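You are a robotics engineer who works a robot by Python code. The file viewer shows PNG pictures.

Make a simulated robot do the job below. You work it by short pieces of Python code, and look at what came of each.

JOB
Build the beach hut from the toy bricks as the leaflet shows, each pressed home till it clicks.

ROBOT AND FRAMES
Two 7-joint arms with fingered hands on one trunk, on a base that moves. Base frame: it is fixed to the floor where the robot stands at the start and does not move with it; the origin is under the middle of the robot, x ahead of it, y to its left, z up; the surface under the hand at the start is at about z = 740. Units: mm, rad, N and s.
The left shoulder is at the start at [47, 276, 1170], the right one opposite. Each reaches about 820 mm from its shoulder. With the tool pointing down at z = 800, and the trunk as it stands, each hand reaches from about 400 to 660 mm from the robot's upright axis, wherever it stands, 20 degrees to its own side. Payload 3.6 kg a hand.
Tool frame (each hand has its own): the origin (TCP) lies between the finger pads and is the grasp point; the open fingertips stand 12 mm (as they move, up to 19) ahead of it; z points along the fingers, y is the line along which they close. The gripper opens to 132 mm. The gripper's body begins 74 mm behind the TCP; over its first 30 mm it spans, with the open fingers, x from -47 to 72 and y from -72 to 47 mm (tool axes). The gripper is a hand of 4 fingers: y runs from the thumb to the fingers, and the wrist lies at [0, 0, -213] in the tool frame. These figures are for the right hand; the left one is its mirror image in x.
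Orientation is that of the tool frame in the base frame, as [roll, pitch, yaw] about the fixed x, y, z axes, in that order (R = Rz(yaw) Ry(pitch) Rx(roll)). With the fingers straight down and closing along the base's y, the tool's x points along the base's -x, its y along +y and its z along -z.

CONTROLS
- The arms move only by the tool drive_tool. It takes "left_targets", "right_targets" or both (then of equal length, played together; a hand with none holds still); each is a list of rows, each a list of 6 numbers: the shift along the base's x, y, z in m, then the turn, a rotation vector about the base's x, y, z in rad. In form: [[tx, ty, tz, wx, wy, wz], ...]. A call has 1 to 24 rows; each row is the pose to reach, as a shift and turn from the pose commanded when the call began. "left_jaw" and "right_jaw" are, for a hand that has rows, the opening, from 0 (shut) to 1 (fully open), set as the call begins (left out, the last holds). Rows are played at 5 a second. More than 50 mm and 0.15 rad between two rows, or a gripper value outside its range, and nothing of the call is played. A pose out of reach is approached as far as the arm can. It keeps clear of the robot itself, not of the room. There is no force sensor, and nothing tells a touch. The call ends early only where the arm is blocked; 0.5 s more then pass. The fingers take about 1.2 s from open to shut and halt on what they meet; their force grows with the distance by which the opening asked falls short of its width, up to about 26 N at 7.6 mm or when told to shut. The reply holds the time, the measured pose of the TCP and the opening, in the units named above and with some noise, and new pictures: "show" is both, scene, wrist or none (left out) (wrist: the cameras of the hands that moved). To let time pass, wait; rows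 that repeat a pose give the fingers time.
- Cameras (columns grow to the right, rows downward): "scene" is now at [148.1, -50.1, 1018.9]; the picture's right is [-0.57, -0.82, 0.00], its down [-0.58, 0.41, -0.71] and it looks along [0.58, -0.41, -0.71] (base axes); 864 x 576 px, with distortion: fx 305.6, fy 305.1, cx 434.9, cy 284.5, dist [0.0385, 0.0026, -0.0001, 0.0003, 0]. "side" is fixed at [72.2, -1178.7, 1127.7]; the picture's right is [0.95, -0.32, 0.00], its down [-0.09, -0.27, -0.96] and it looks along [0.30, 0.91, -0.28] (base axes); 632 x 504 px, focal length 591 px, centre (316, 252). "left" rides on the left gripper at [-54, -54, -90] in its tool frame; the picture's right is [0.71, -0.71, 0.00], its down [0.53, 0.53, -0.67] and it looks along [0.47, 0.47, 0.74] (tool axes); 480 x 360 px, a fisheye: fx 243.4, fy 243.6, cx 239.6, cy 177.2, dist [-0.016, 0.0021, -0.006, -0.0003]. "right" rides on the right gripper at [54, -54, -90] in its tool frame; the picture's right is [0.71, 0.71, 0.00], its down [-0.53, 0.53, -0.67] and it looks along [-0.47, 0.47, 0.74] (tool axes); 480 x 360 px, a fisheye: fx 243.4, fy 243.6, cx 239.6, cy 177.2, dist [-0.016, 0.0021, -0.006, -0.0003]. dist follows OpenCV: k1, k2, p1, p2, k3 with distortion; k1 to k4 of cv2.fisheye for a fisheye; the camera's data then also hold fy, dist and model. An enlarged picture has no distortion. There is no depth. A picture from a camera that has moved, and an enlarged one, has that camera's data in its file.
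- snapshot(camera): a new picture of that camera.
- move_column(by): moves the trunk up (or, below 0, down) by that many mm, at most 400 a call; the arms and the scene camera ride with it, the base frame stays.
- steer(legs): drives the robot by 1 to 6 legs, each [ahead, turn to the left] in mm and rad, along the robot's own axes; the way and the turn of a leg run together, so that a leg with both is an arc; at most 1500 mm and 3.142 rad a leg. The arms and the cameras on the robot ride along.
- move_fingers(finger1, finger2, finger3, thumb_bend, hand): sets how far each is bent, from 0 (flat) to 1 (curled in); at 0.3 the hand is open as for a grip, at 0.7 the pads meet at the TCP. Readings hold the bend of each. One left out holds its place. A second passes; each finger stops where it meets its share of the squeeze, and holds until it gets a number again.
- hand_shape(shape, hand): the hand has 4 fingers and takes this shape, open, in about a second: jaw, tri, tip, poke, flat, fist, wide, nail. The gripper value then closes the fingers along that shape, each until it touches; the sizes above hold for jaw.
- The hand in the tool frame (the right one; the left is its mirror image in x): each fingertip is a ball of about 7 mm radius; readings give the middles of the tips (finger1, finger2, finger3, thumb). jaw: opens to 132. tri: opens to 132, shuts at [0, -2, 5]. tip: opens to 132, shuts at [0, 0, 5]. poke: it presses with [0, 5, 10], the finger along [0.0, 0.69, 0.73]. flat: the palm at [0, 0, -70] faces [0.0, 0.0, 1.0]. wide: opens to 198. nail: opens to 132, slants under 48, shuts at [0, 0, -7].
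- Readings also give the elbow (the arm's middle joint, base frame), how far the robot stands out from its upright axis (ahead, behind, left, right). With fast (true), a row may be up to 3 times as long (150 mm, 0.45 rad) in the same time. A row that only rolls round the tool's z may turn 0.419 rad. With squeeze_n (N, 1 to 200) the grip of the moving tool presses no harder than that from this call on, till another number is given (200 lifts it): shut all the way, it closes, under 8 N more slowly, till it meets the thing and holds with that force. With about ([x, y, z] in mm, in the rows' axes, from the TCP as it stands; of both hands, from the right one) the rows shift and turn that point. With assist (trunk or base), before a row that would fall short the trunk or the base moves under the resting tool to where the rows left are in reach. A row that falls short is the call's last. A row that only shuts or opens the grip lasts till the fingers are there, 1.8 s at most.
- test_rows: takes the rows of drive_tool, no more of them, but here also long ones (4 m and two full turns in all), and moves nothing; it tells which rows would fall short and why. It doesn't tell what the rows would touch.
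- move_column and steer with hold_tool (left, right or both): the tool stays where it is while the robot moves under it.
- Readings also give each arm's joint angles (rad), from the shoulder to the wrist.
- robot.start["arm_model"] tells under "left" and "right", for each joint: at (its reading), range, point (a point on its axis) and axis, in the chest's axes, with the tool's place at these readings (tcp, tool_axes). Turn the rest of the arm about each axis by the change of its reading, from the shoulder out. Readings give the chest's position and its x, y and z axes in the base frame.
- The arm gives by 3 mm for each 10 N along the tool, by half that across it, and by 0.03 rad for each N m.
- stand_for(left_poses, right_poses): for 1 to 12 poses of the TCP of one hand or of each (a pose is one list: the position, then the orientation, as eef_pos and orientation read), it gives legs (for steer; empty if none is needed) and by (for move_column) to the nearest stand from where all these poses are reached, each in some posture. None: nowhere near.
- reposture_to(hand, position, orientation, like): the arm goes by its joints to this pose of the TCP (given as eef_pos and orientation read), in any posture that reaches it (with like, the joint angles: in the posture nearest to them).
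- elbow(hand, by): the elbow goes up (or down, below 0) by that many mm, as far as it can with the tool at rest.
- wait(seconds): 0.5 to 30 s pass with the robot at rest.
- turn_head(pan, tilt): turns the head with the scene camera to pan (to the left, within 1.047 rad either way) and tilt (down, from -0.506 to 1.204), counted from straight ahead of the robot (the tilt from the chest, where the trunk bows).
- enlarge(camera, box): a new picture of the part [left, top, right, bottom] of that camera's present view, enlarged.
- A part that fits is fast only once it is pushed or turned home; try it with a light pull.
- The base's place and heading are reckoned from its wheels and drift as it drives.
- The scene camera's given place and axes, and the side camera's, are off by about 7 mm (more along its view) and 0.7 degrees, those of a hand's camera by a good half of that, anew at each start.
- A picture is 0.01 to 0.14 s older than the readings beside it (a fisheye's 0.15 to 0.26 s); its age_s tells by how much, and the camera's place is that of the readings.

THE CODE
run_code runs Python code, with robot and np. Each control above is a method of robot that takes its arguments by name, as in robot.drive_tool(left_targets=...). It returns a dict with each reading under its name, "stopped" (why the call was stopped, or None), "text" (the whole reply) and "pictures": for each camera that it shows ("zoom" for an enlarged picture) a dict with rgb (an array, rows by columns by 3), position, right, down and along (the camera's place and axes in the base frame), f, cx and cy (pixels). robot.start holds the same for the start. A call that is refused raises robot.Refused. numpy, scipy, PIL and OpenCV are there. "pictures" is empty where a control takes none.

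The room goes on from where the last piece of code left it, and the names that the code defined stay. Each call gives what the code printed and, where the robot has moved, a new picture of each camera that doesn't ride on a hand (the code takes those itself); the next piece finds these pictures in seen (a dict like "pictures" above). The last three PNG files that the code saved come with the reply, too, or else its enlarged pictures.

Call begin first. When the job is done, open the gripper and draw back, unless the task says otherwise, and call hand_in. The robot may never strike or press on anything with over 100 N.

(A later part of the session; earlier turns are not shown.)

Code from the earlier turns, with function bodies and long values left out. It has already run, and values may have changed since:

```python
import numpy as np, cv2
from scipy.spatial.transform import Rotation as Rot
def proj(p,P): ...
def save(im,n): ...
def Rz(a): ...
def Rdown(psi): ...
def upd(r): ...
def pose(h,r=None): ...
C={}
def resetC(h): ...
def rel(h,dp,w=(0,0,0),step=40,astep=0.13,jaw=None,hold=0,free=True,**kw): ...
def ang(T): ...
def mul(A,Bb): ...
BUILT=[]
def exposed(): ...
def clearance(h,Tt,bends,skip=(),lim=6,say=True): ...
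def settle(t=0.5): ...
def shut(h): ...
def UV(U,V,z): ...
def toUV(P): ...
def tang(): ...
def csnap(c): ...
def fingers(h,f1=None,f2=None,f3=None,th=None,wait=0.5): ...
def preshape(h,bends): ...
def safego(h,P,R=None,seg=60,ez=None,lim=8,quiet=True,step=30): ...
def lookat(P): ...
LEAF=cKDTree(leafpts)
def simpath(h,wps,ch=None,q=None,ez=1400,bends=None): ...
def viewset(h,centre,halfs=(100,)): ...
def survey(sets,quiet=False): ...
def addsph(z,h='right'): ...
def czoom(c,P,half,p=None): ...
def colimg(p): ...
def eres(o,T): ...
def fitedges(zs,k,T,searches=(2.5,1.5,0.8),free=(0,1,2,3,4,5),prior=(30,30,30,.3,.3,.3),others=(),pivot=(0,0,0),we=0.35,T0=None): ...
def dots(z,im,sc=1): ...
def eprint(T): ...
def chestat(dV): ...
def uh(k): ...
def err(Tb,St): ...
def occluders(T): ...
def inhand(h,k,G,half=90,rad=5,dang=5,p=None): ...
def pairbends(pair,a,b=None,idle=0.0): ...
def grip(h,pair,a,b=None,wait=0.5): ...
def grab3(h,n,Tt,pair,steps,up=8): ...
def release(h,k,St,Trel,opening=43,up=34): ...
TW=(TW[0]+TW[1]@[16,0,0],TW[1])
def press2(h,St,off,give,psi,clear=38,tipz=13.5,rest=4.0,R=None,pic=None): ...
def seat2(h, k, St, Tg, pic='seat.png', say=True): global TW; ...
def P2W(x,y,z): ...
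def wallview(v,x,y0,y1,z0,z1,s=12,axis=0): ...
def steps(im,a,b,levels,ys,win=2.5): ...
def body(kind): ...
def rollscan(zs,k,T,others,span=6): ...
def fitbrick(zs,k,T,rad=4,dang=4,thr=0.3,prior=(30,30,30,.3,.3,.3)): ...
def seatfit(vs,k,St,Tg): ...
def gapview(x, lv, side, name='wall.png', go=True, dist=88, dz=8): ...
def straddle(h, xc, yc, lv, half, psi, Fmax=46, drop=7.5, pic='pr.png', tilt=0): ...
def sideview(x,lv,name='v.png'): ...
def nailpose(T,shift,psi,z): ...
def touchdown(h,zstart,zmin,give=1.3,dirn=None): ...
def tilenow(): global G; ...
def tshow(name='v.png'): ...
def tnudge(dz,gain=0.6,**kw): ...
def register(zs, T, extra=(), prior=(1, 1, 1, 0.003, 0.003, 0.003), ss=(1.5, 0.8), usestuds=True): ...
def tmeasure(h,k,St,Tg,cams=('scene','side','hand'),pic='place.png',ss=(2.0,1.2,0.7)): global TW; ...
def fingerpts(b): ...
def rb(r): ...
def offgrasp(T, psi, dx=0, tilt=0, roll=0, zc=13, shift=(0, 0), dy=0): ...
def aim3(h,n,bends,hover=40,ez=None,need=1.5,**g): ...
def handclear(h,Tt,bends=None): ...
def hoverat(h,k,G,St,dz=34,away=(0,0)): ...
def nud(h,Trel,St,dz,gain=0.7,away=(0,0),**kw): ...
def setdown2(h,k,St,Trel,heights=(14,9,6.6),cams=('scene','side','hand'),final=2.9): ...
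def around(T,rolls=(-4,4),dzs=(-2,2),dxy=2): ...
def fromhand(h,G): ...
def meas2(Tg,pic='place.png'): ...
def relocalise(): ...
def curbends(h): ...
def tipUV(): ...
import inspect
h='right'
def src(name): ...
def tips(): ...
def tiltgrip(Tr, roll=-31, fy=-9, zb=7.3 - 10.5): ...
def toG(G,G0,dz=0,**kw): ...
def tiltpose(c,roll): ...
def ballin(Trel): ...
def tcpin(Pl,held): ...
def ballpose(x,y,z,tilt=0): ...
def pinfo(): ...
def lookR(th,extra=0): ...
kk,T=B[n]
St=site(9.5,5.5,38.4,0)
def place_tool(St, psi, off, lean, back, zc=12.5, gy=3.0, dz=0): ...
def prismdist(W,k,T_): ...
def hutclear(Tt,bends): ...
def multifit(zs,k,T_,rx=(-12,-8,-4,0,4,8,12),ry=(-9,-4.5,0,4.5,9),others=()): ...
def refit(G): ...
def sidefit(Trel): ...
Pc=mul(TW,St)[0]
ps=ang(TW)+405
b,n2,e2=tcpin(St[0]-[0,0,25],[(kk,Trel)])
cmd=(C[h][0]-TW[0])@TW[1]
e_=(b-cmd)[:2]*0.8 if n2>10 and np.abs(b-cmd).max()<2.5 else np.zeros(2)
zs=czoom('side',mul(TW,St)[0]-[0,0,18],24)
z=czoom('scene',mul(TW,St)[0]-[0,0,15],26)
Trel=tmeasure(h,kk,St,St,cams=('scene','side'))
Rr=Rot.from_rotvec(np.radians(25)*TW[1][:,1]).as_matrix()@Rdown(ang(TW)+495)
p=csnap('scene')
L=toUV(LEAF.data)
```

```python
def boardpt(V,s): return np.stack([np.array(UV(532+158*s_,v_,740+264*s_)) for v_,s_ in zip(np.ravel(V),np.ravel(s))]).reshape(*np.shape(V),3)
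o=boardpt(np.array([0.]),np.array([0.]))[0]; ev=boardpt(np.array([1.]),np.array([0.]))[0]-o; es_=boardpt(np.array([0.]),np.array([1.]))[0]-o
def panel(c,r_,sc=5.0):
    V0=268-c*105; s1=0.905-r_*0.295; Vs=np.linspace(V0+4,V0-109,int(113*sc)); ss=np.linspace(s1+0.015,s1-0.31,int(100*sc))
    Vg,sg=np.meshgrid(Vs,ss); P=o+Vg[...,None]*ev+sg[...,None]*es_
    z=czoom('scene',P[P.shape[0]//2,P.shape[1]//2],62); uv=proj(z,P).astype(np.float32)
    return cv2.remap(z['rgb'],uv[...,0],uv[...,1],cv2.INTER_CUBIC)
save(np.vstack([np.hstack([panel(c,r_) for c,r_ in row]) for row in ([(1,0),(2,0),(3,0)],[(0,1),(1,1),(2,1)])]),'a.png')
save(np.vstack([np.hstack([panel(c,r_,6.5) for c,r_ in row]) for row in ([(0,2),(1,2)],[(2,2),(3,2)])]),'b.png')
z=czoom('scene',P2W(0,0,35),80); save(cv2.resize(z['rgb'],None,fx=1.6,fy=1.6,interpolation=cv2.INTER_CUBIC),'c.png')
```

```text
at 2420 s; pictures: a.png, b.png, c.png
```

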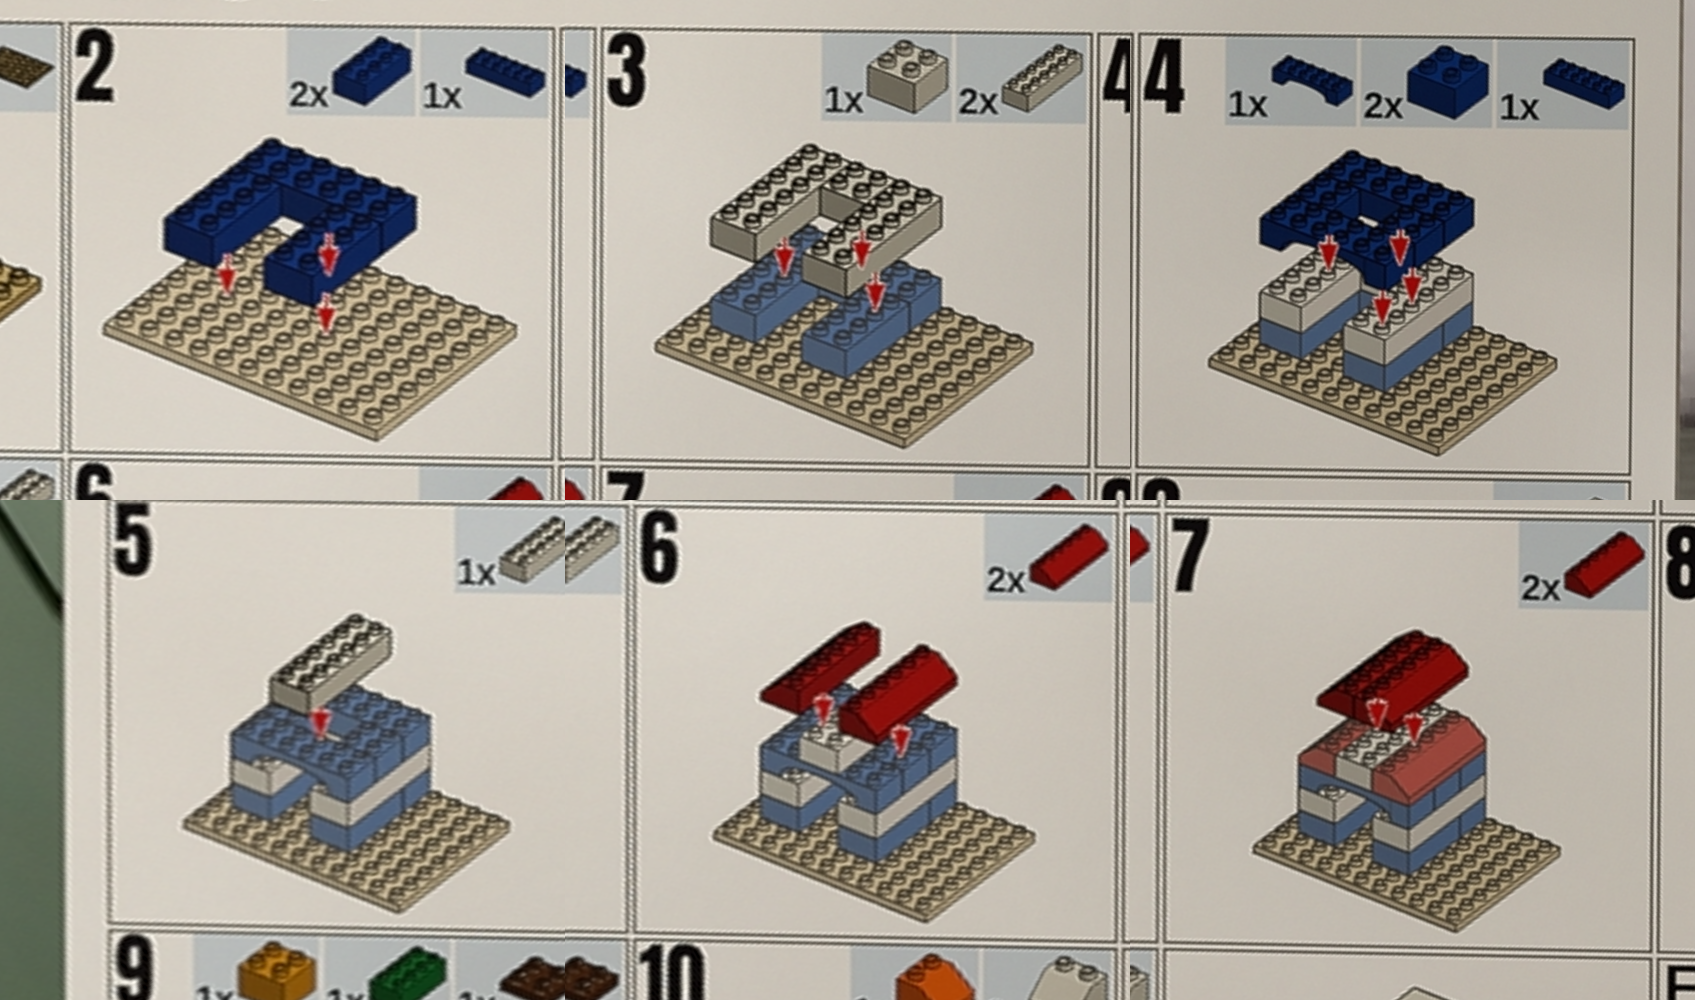

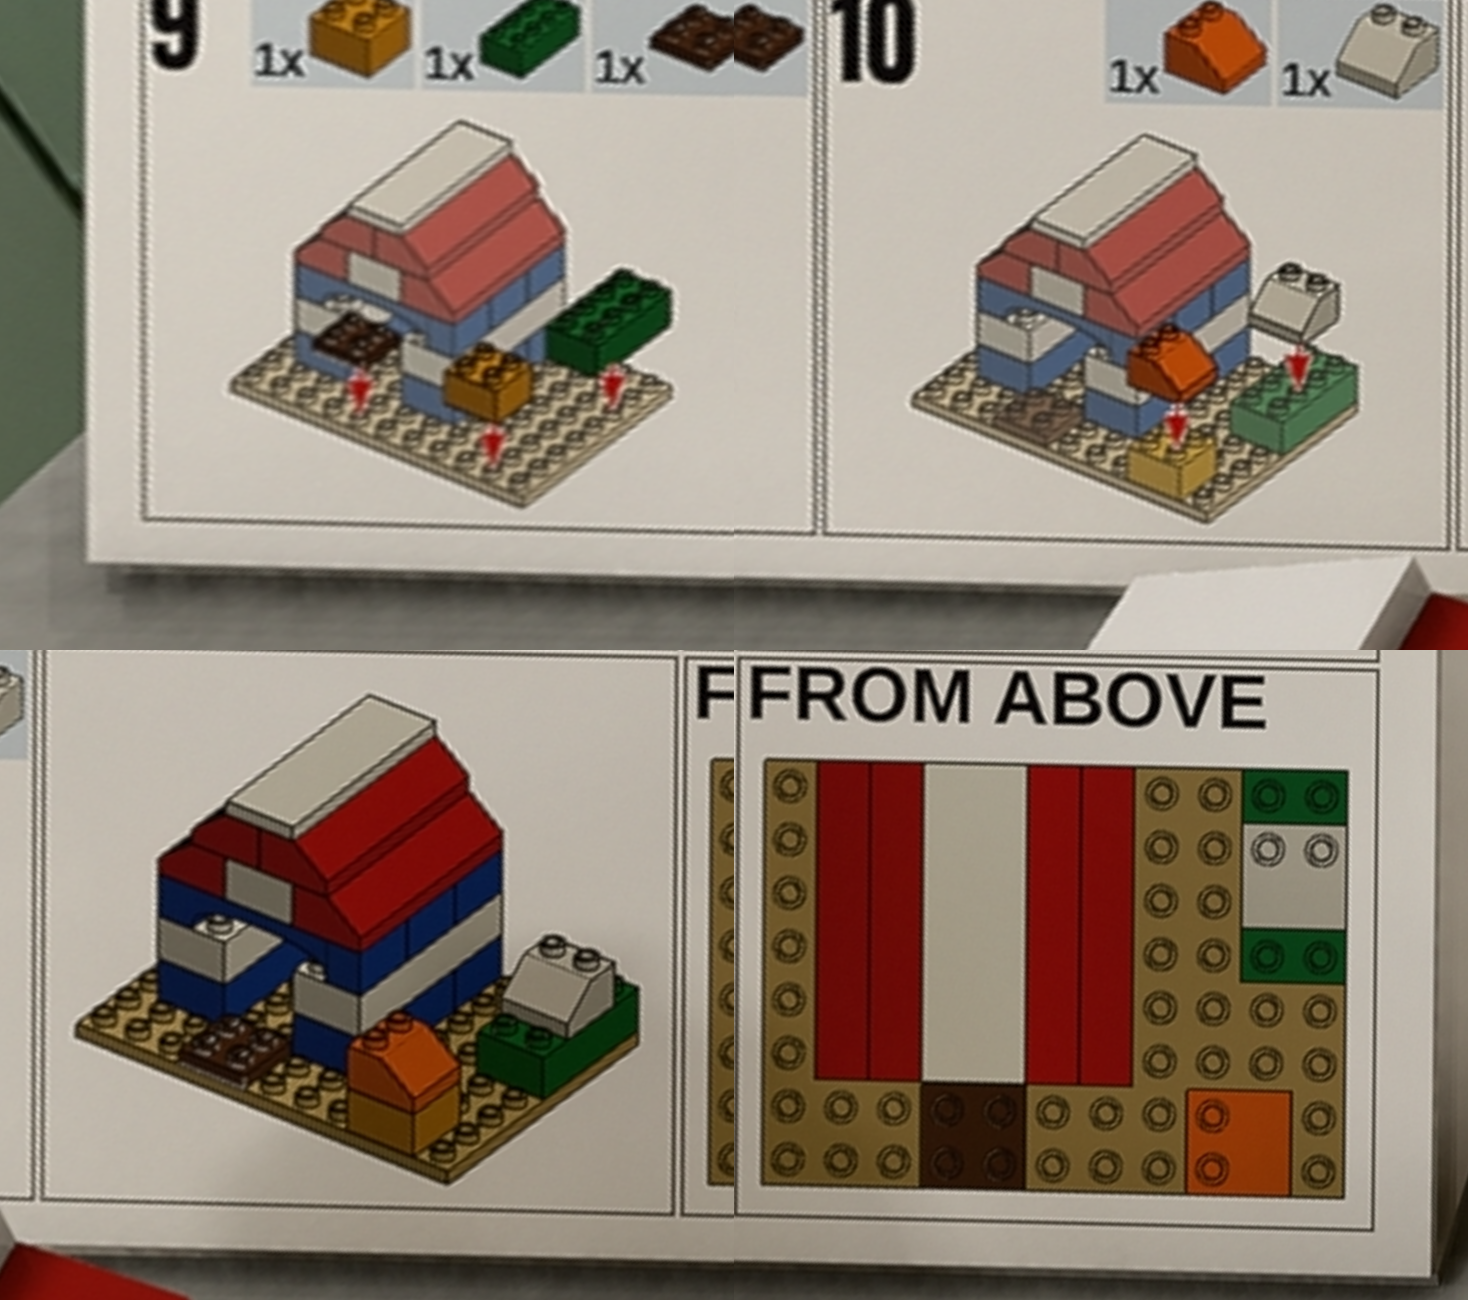

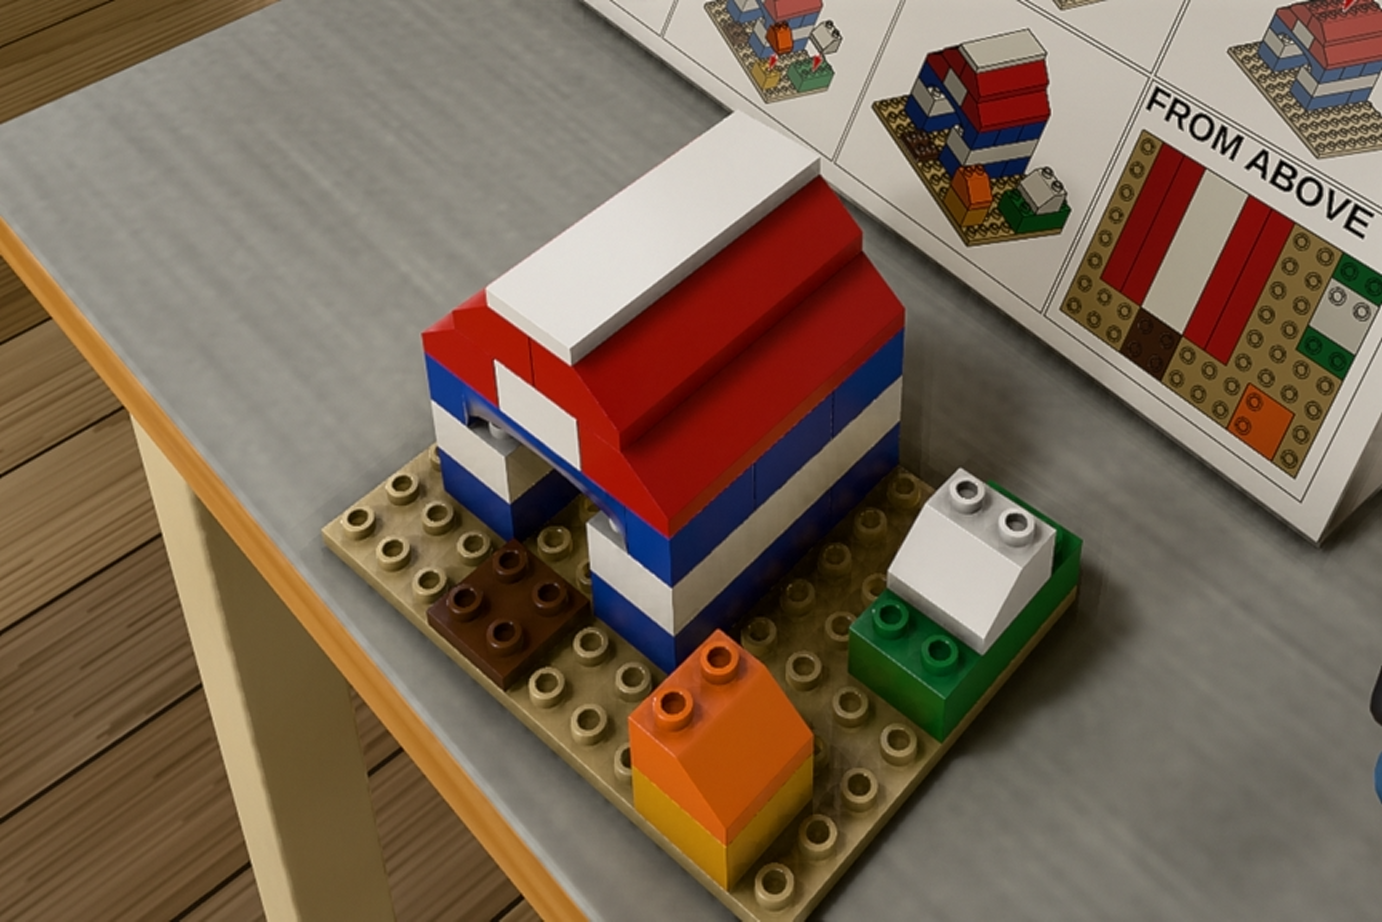

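```python
lookat(P2W(30,0,20))
safego(h,UV(410,-215,850),seg=35,step=18); safego(h,UV(400,-140,885),seg=35,step=18,ez=1230)
sets=[]
c=P2W(45,-10,0)
for ps_ in (200,255,300,345):
    P_=np.array([c[0],c[1],882.])+Rz(ps_+45)@[-22,0,0]
    safego(h,P_,Rdown(ps_),seg=35,step=18); settle(); sets.append(viewset(h,P2W(45,-10,20)))
print([len(s_) for s_ in sets])
dev=survey(sets)
```

```text
at [ 410. -215.  850.] elbow z 1235.0 arm 154 hand (84, 'f1-hut+4') q [ 1.06  1.09 -1.92  2.27 -2.37  1.02 -0.04]
  at [ 400. -140.  885.] elbow z 1265.2 arm 168 hand (49, 'f1-hut+4') q [ 1.22  1.06 -1.84  2.14 -2.06  1.   -0.23]
  at [395. -55. 882.] elbow z 1248.3 arm 171 hand (26, 'f1-hut+4') q [ 1.19  0.97 -1.67  1.85 -1.85  1.05  0.46]
  at [377. -63. 882.] elbow z 1258.5 arm 180 hand (26, 'f1-hut+4') q [ 1.27  0.92 -1.78  1.87 -1.85  1.   -0.41]
  at [372. -79. 882.] elbow z 1269.4 arm 192 hand (26, 'f1-hut+4') q [ 1.32  0.9  -1.87  1.91 -1.88  0.95 -1.11]
  at [379. -94. 882.] elbow z 1287.2 arm 204 hand (26, 'f2-hut+4') q [ 1.38  0.91 -1.98  1.96 -1.9   0.86 -1.84]
[2, 2, 2, 2]
  views 4 residual 0.025
  row 7      .     .     .     .     .     .     .     .     .     .     .
  row 6      .     .     .     .     .     .     .     .     . -0.04 -0.01
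  row 5      .     .     .     .     .     .     .     .     .     .     .
  row 4      .     .     .     .     .     .     .     .     . -0.01 -0.06
  row 3      .     .     .     .     .     .     .     .     .     .     .
  row 2      .     .     .     .     .     .     .     .     .     .     .
  row 1      .     .     .  0.03  0.14     .     .     .  0.05     .     .
  row 0      .     .     .  0.04  0.13     .     .     .  0.06     .     .
at 2438 s; pictures: scene, side, 4785_zoom.png, 4790_zoom.png, 4791_zoom.png
```

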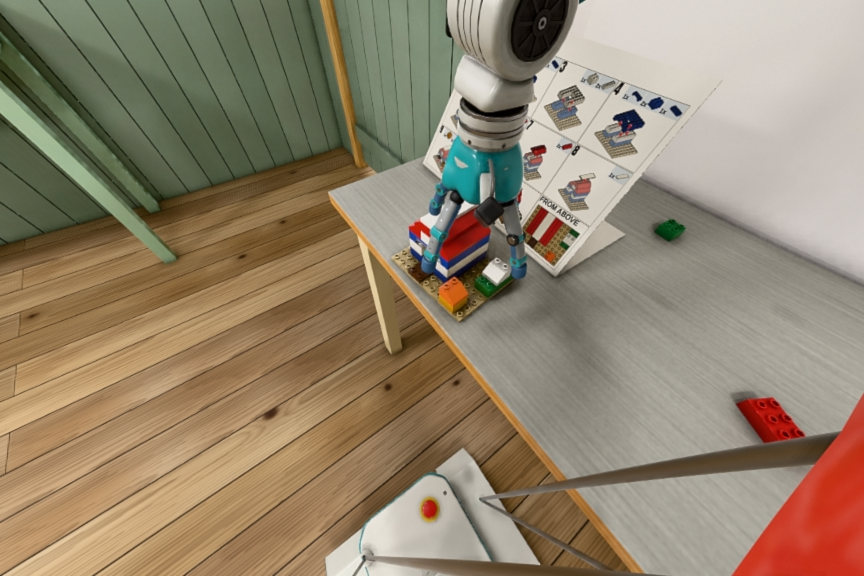

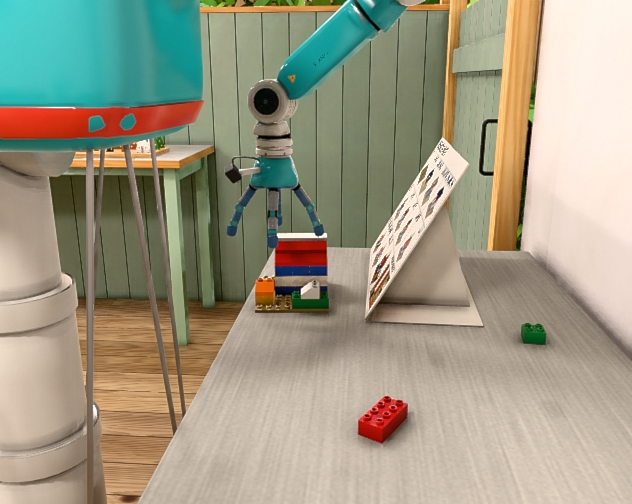

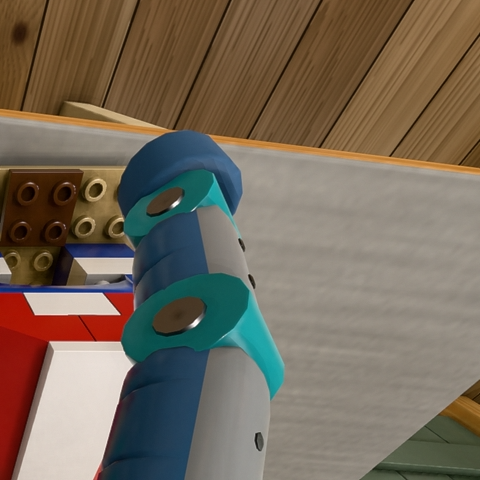

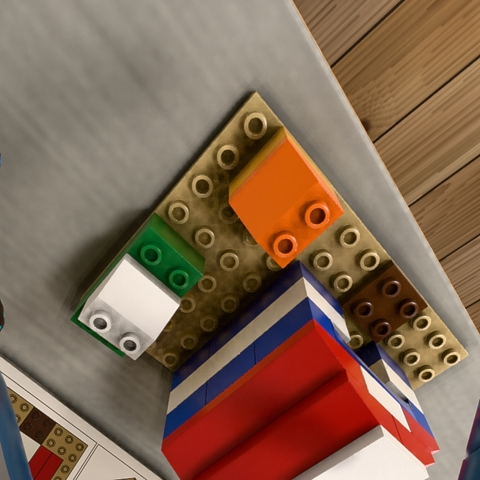

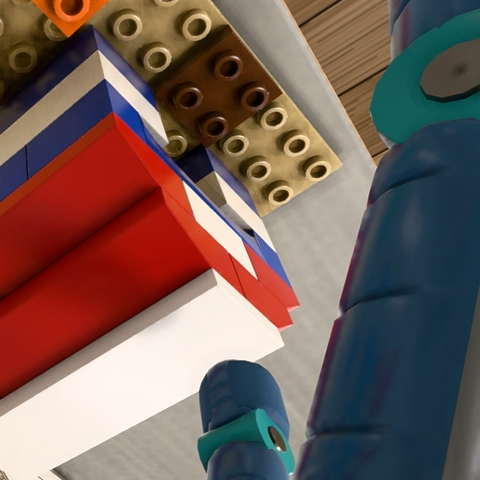

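```python
pts=exposed()
for i,d in dev.items(): print(pts[i].round(0),d.round(2))
safego(h,UV(370,-150,895),Rdown(255),seg=35,step=18)
safego(h,UV(330,-200,890),seg=35,step=18)
s0=robot.start['pictures']['side']['rgb']; s1=csnap('side')['rgb']
a=np.hstack([s0[120:470,170:632],s1[120:470,170:632]]); save(cv2.resize(a,None,fx=2,fy=2,interpolation=cv2.INTER_CUBIC),'a.png')
```

```text
[80.  8. 19.] [-0.04 -0.   -0.06]
[64.  8. 19.] [-0.   -0.01 -0.01]
[ 48. -56.  38.] [-0.04  0.02  0.06]
[ 48. -40.  38.] [-0.02  0.02  0.05]
[64. 40. 38.] [-0.03  0.04 -0.04]
[80. 40. 38.] [-0.06  0.07 -0.01]
[-16. -40.   6.] [-0.   -0.03  0.14]
[-16. -56.   6.] [ 0.01 -0.02  0.13]
[-32. -40.   6.] [-0.05 -0.04  0.03]
[-32. -56.   6.] [-0.02 -0.02  0.04]
  at [ 370. -150.  895.] elbow z 1247.1 arm 172 hand (26, 'f2-hut+4') q [ 1.14  1.   -1.72  2.18 -2.09  1.12 -0.16]
  at [ 330. -200.  890.] elbow z 1216.4 arm 148 hand (146, 'f2-leaflet') q [ 1.1   0.88 -1.75  2.29 -2.21  1.23  0.08]
at 2445 s; pictures: scene, side, a.png
```

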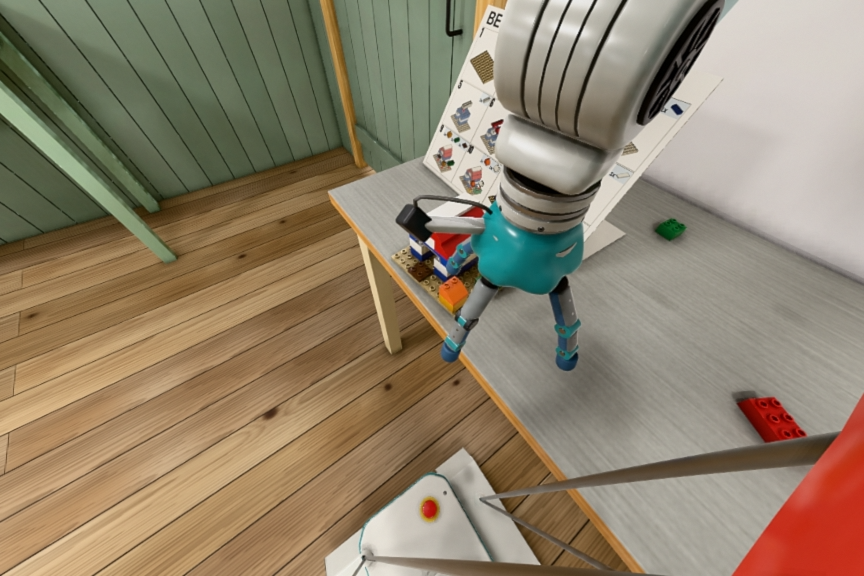

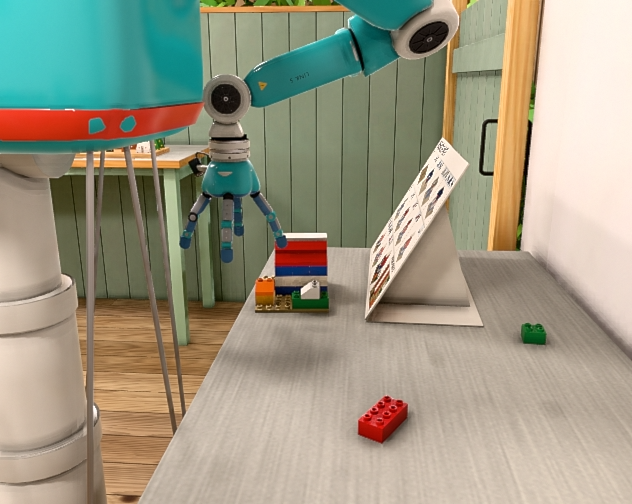

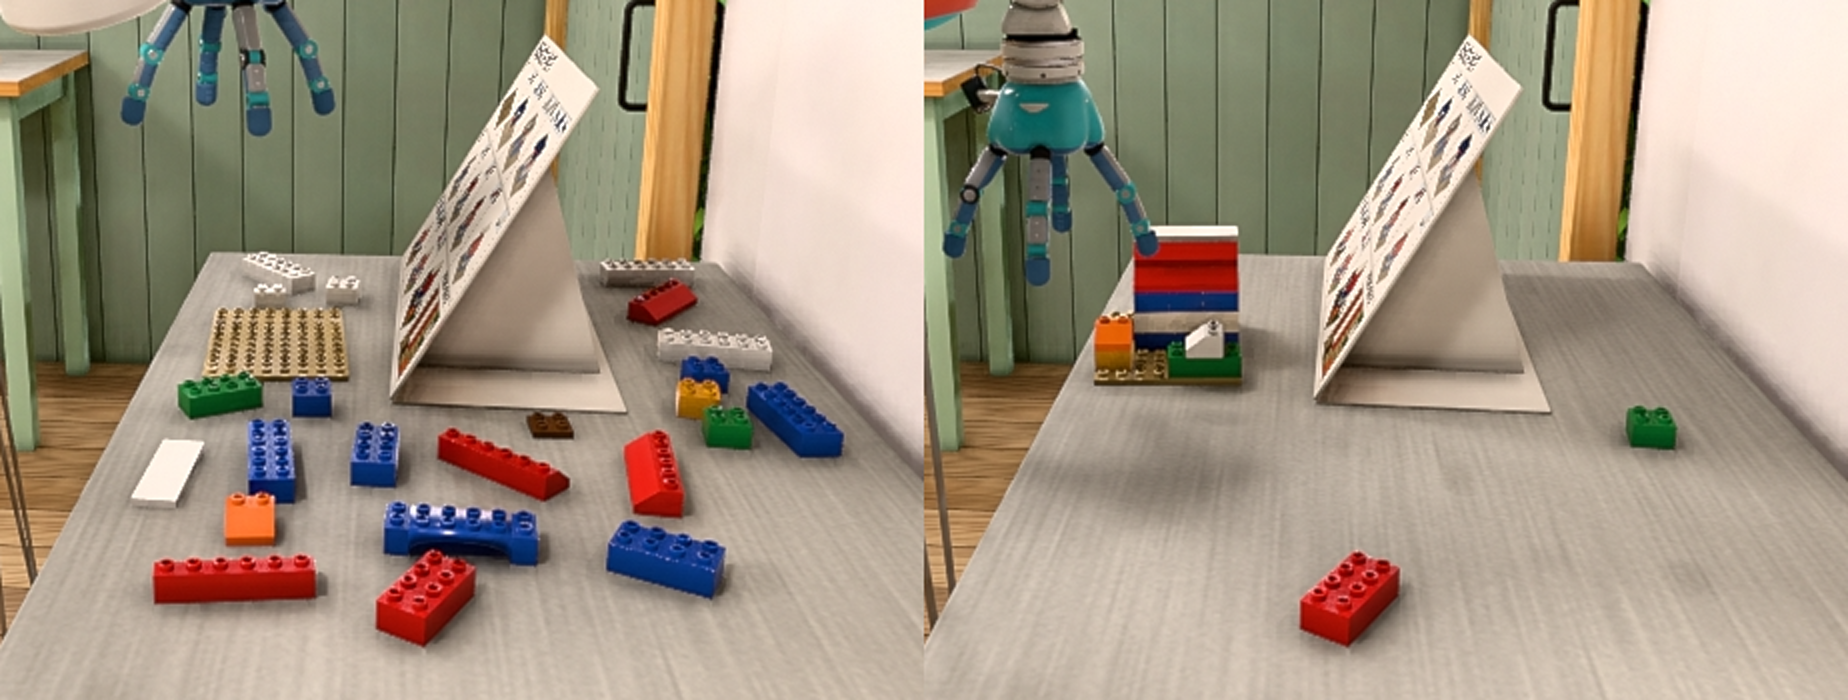

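```python
r=upd(robot.steer(legs=[[-140,0]])); print(r['stopped']); resetC('right'); resetC('left')
r=upd(robot.move_column(by=70)); print(r['stopped']); resetC('right'); resetC('left')
lookat(P2W(0,0,40)); r=settle(2.0)
print(r['right_shape'],r['right_width'],r['left_width'],toUV(pose('right')[0]).round(0),toUV(pose('left')[0]).round(0))
z=czoom('scene',P2W(0,0,40),85); save(cv2.resize(z['rgb'],None,fx=1.5,fy=1.5,interpolation=cv2.INTER_CUBIC),'a.png')
z=czoom('side',P2W(40,0,42),58); save(cv2.resize(z['rgb'],None,fx=2,fy=2,interpolation=cv2.INTER_CUBIC),'b.png')
```

```text
None
None
jaw 131.8 132.2 [ 324. -339.  958.] [-167. -242. 1183.]
at 2451 s; pictures: scene, side, a.png, b.png
```

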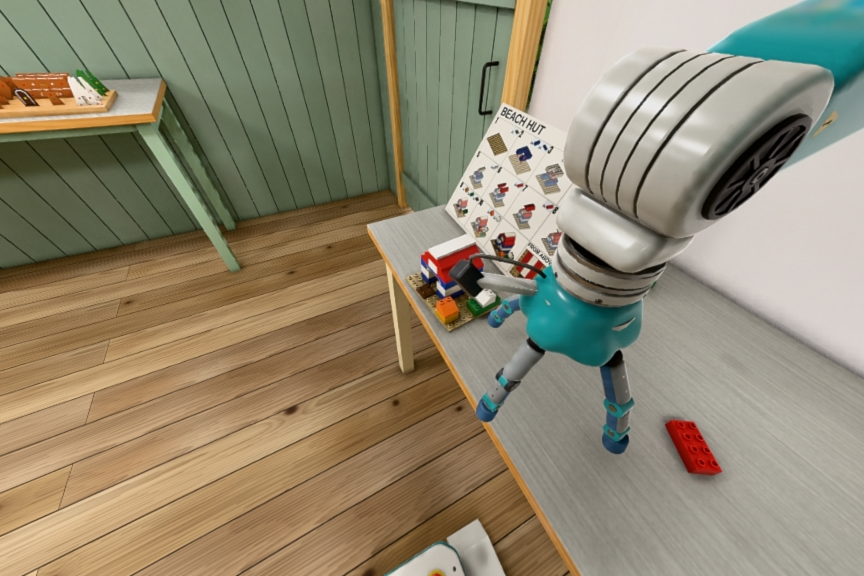

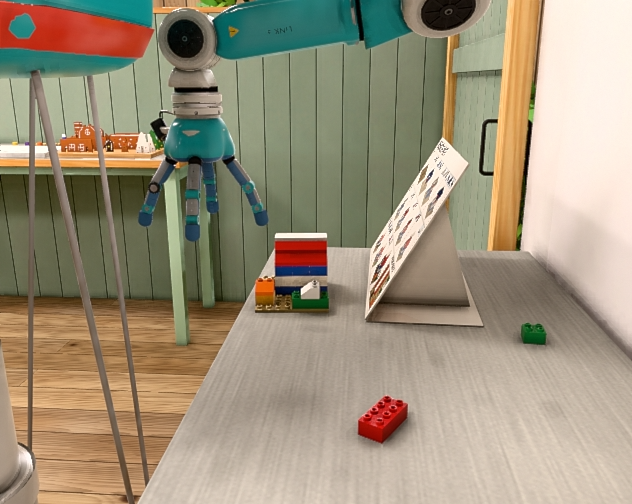

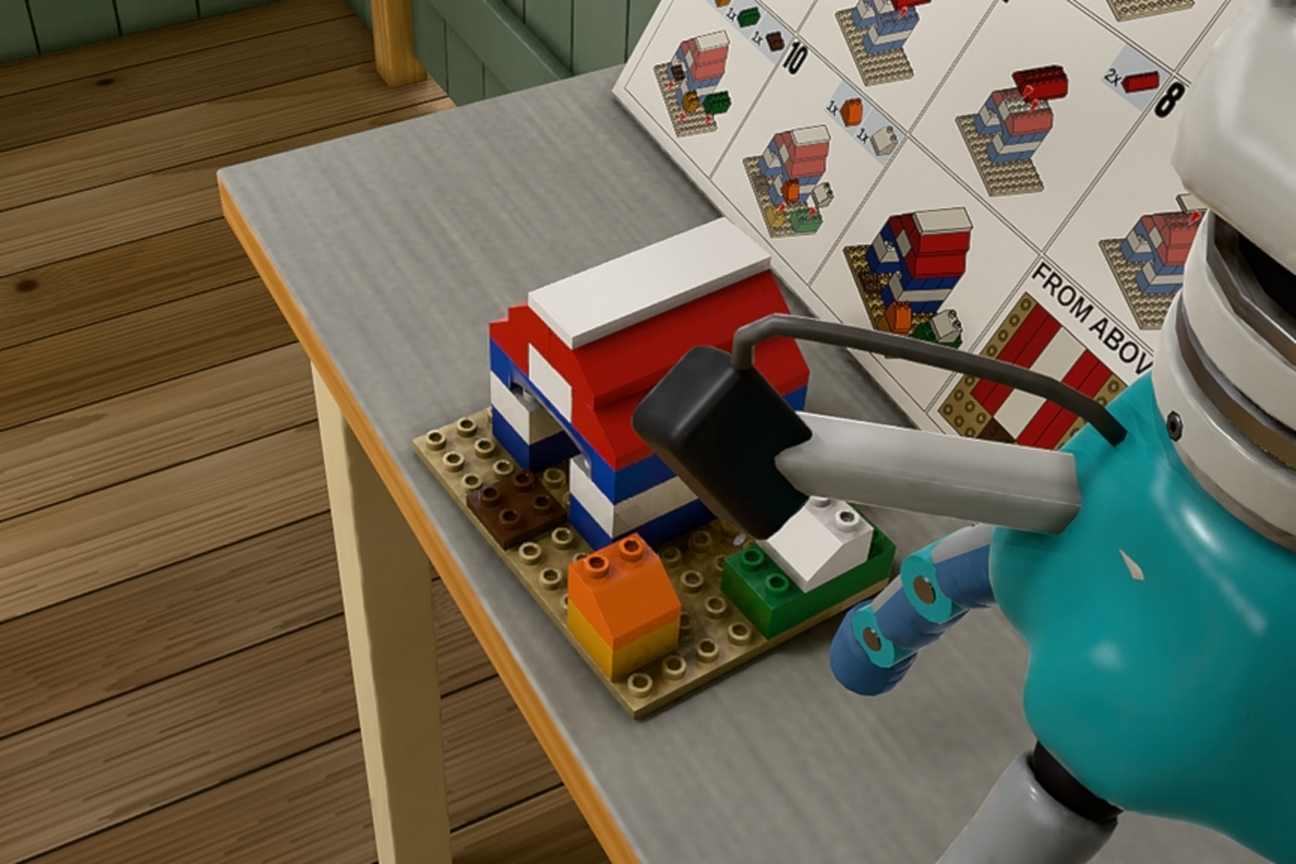

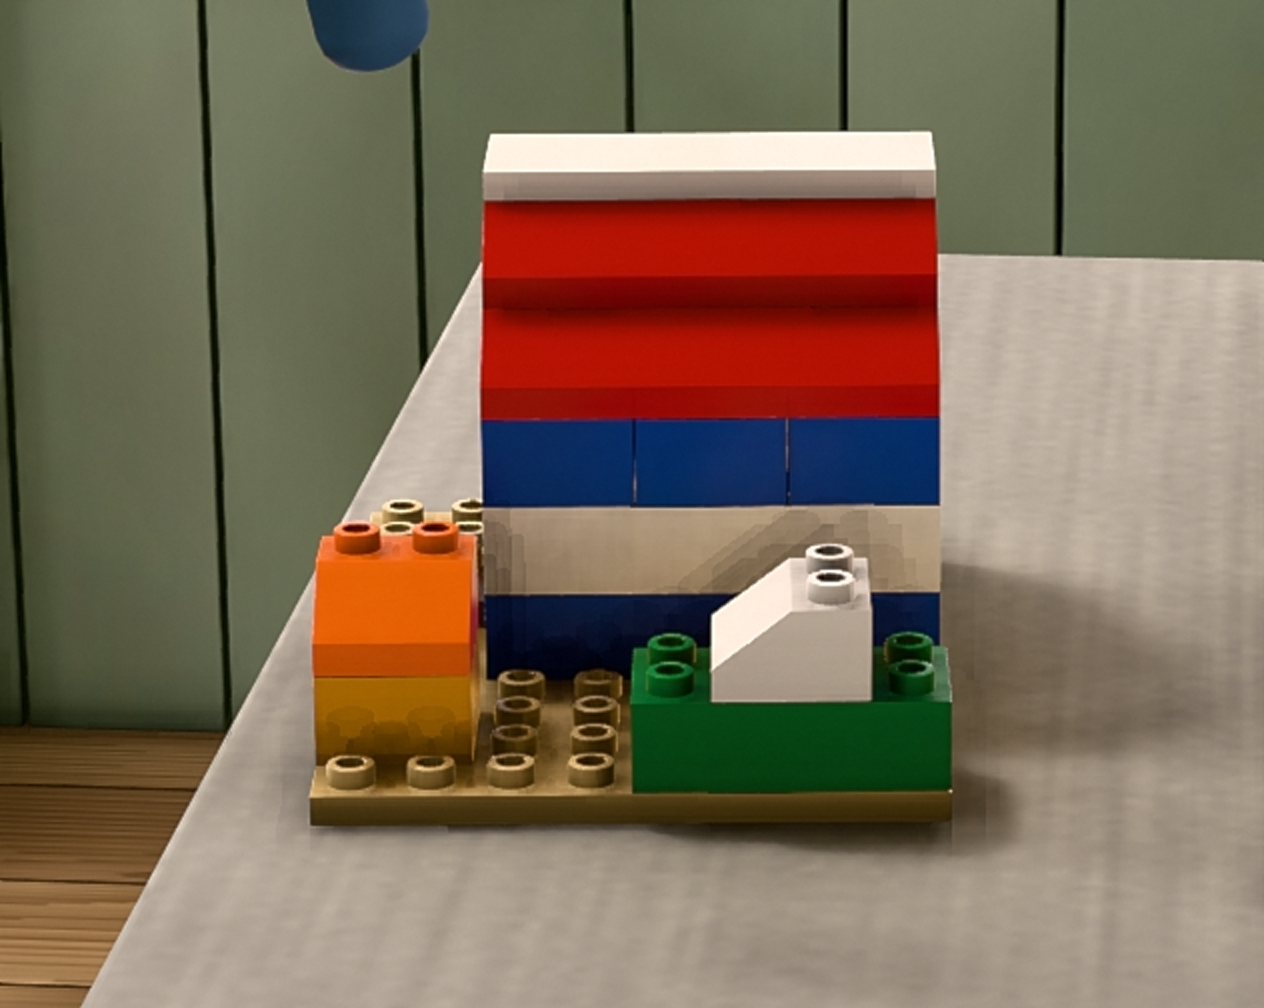

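Request:
hand_in()

```text
Handed in.
```

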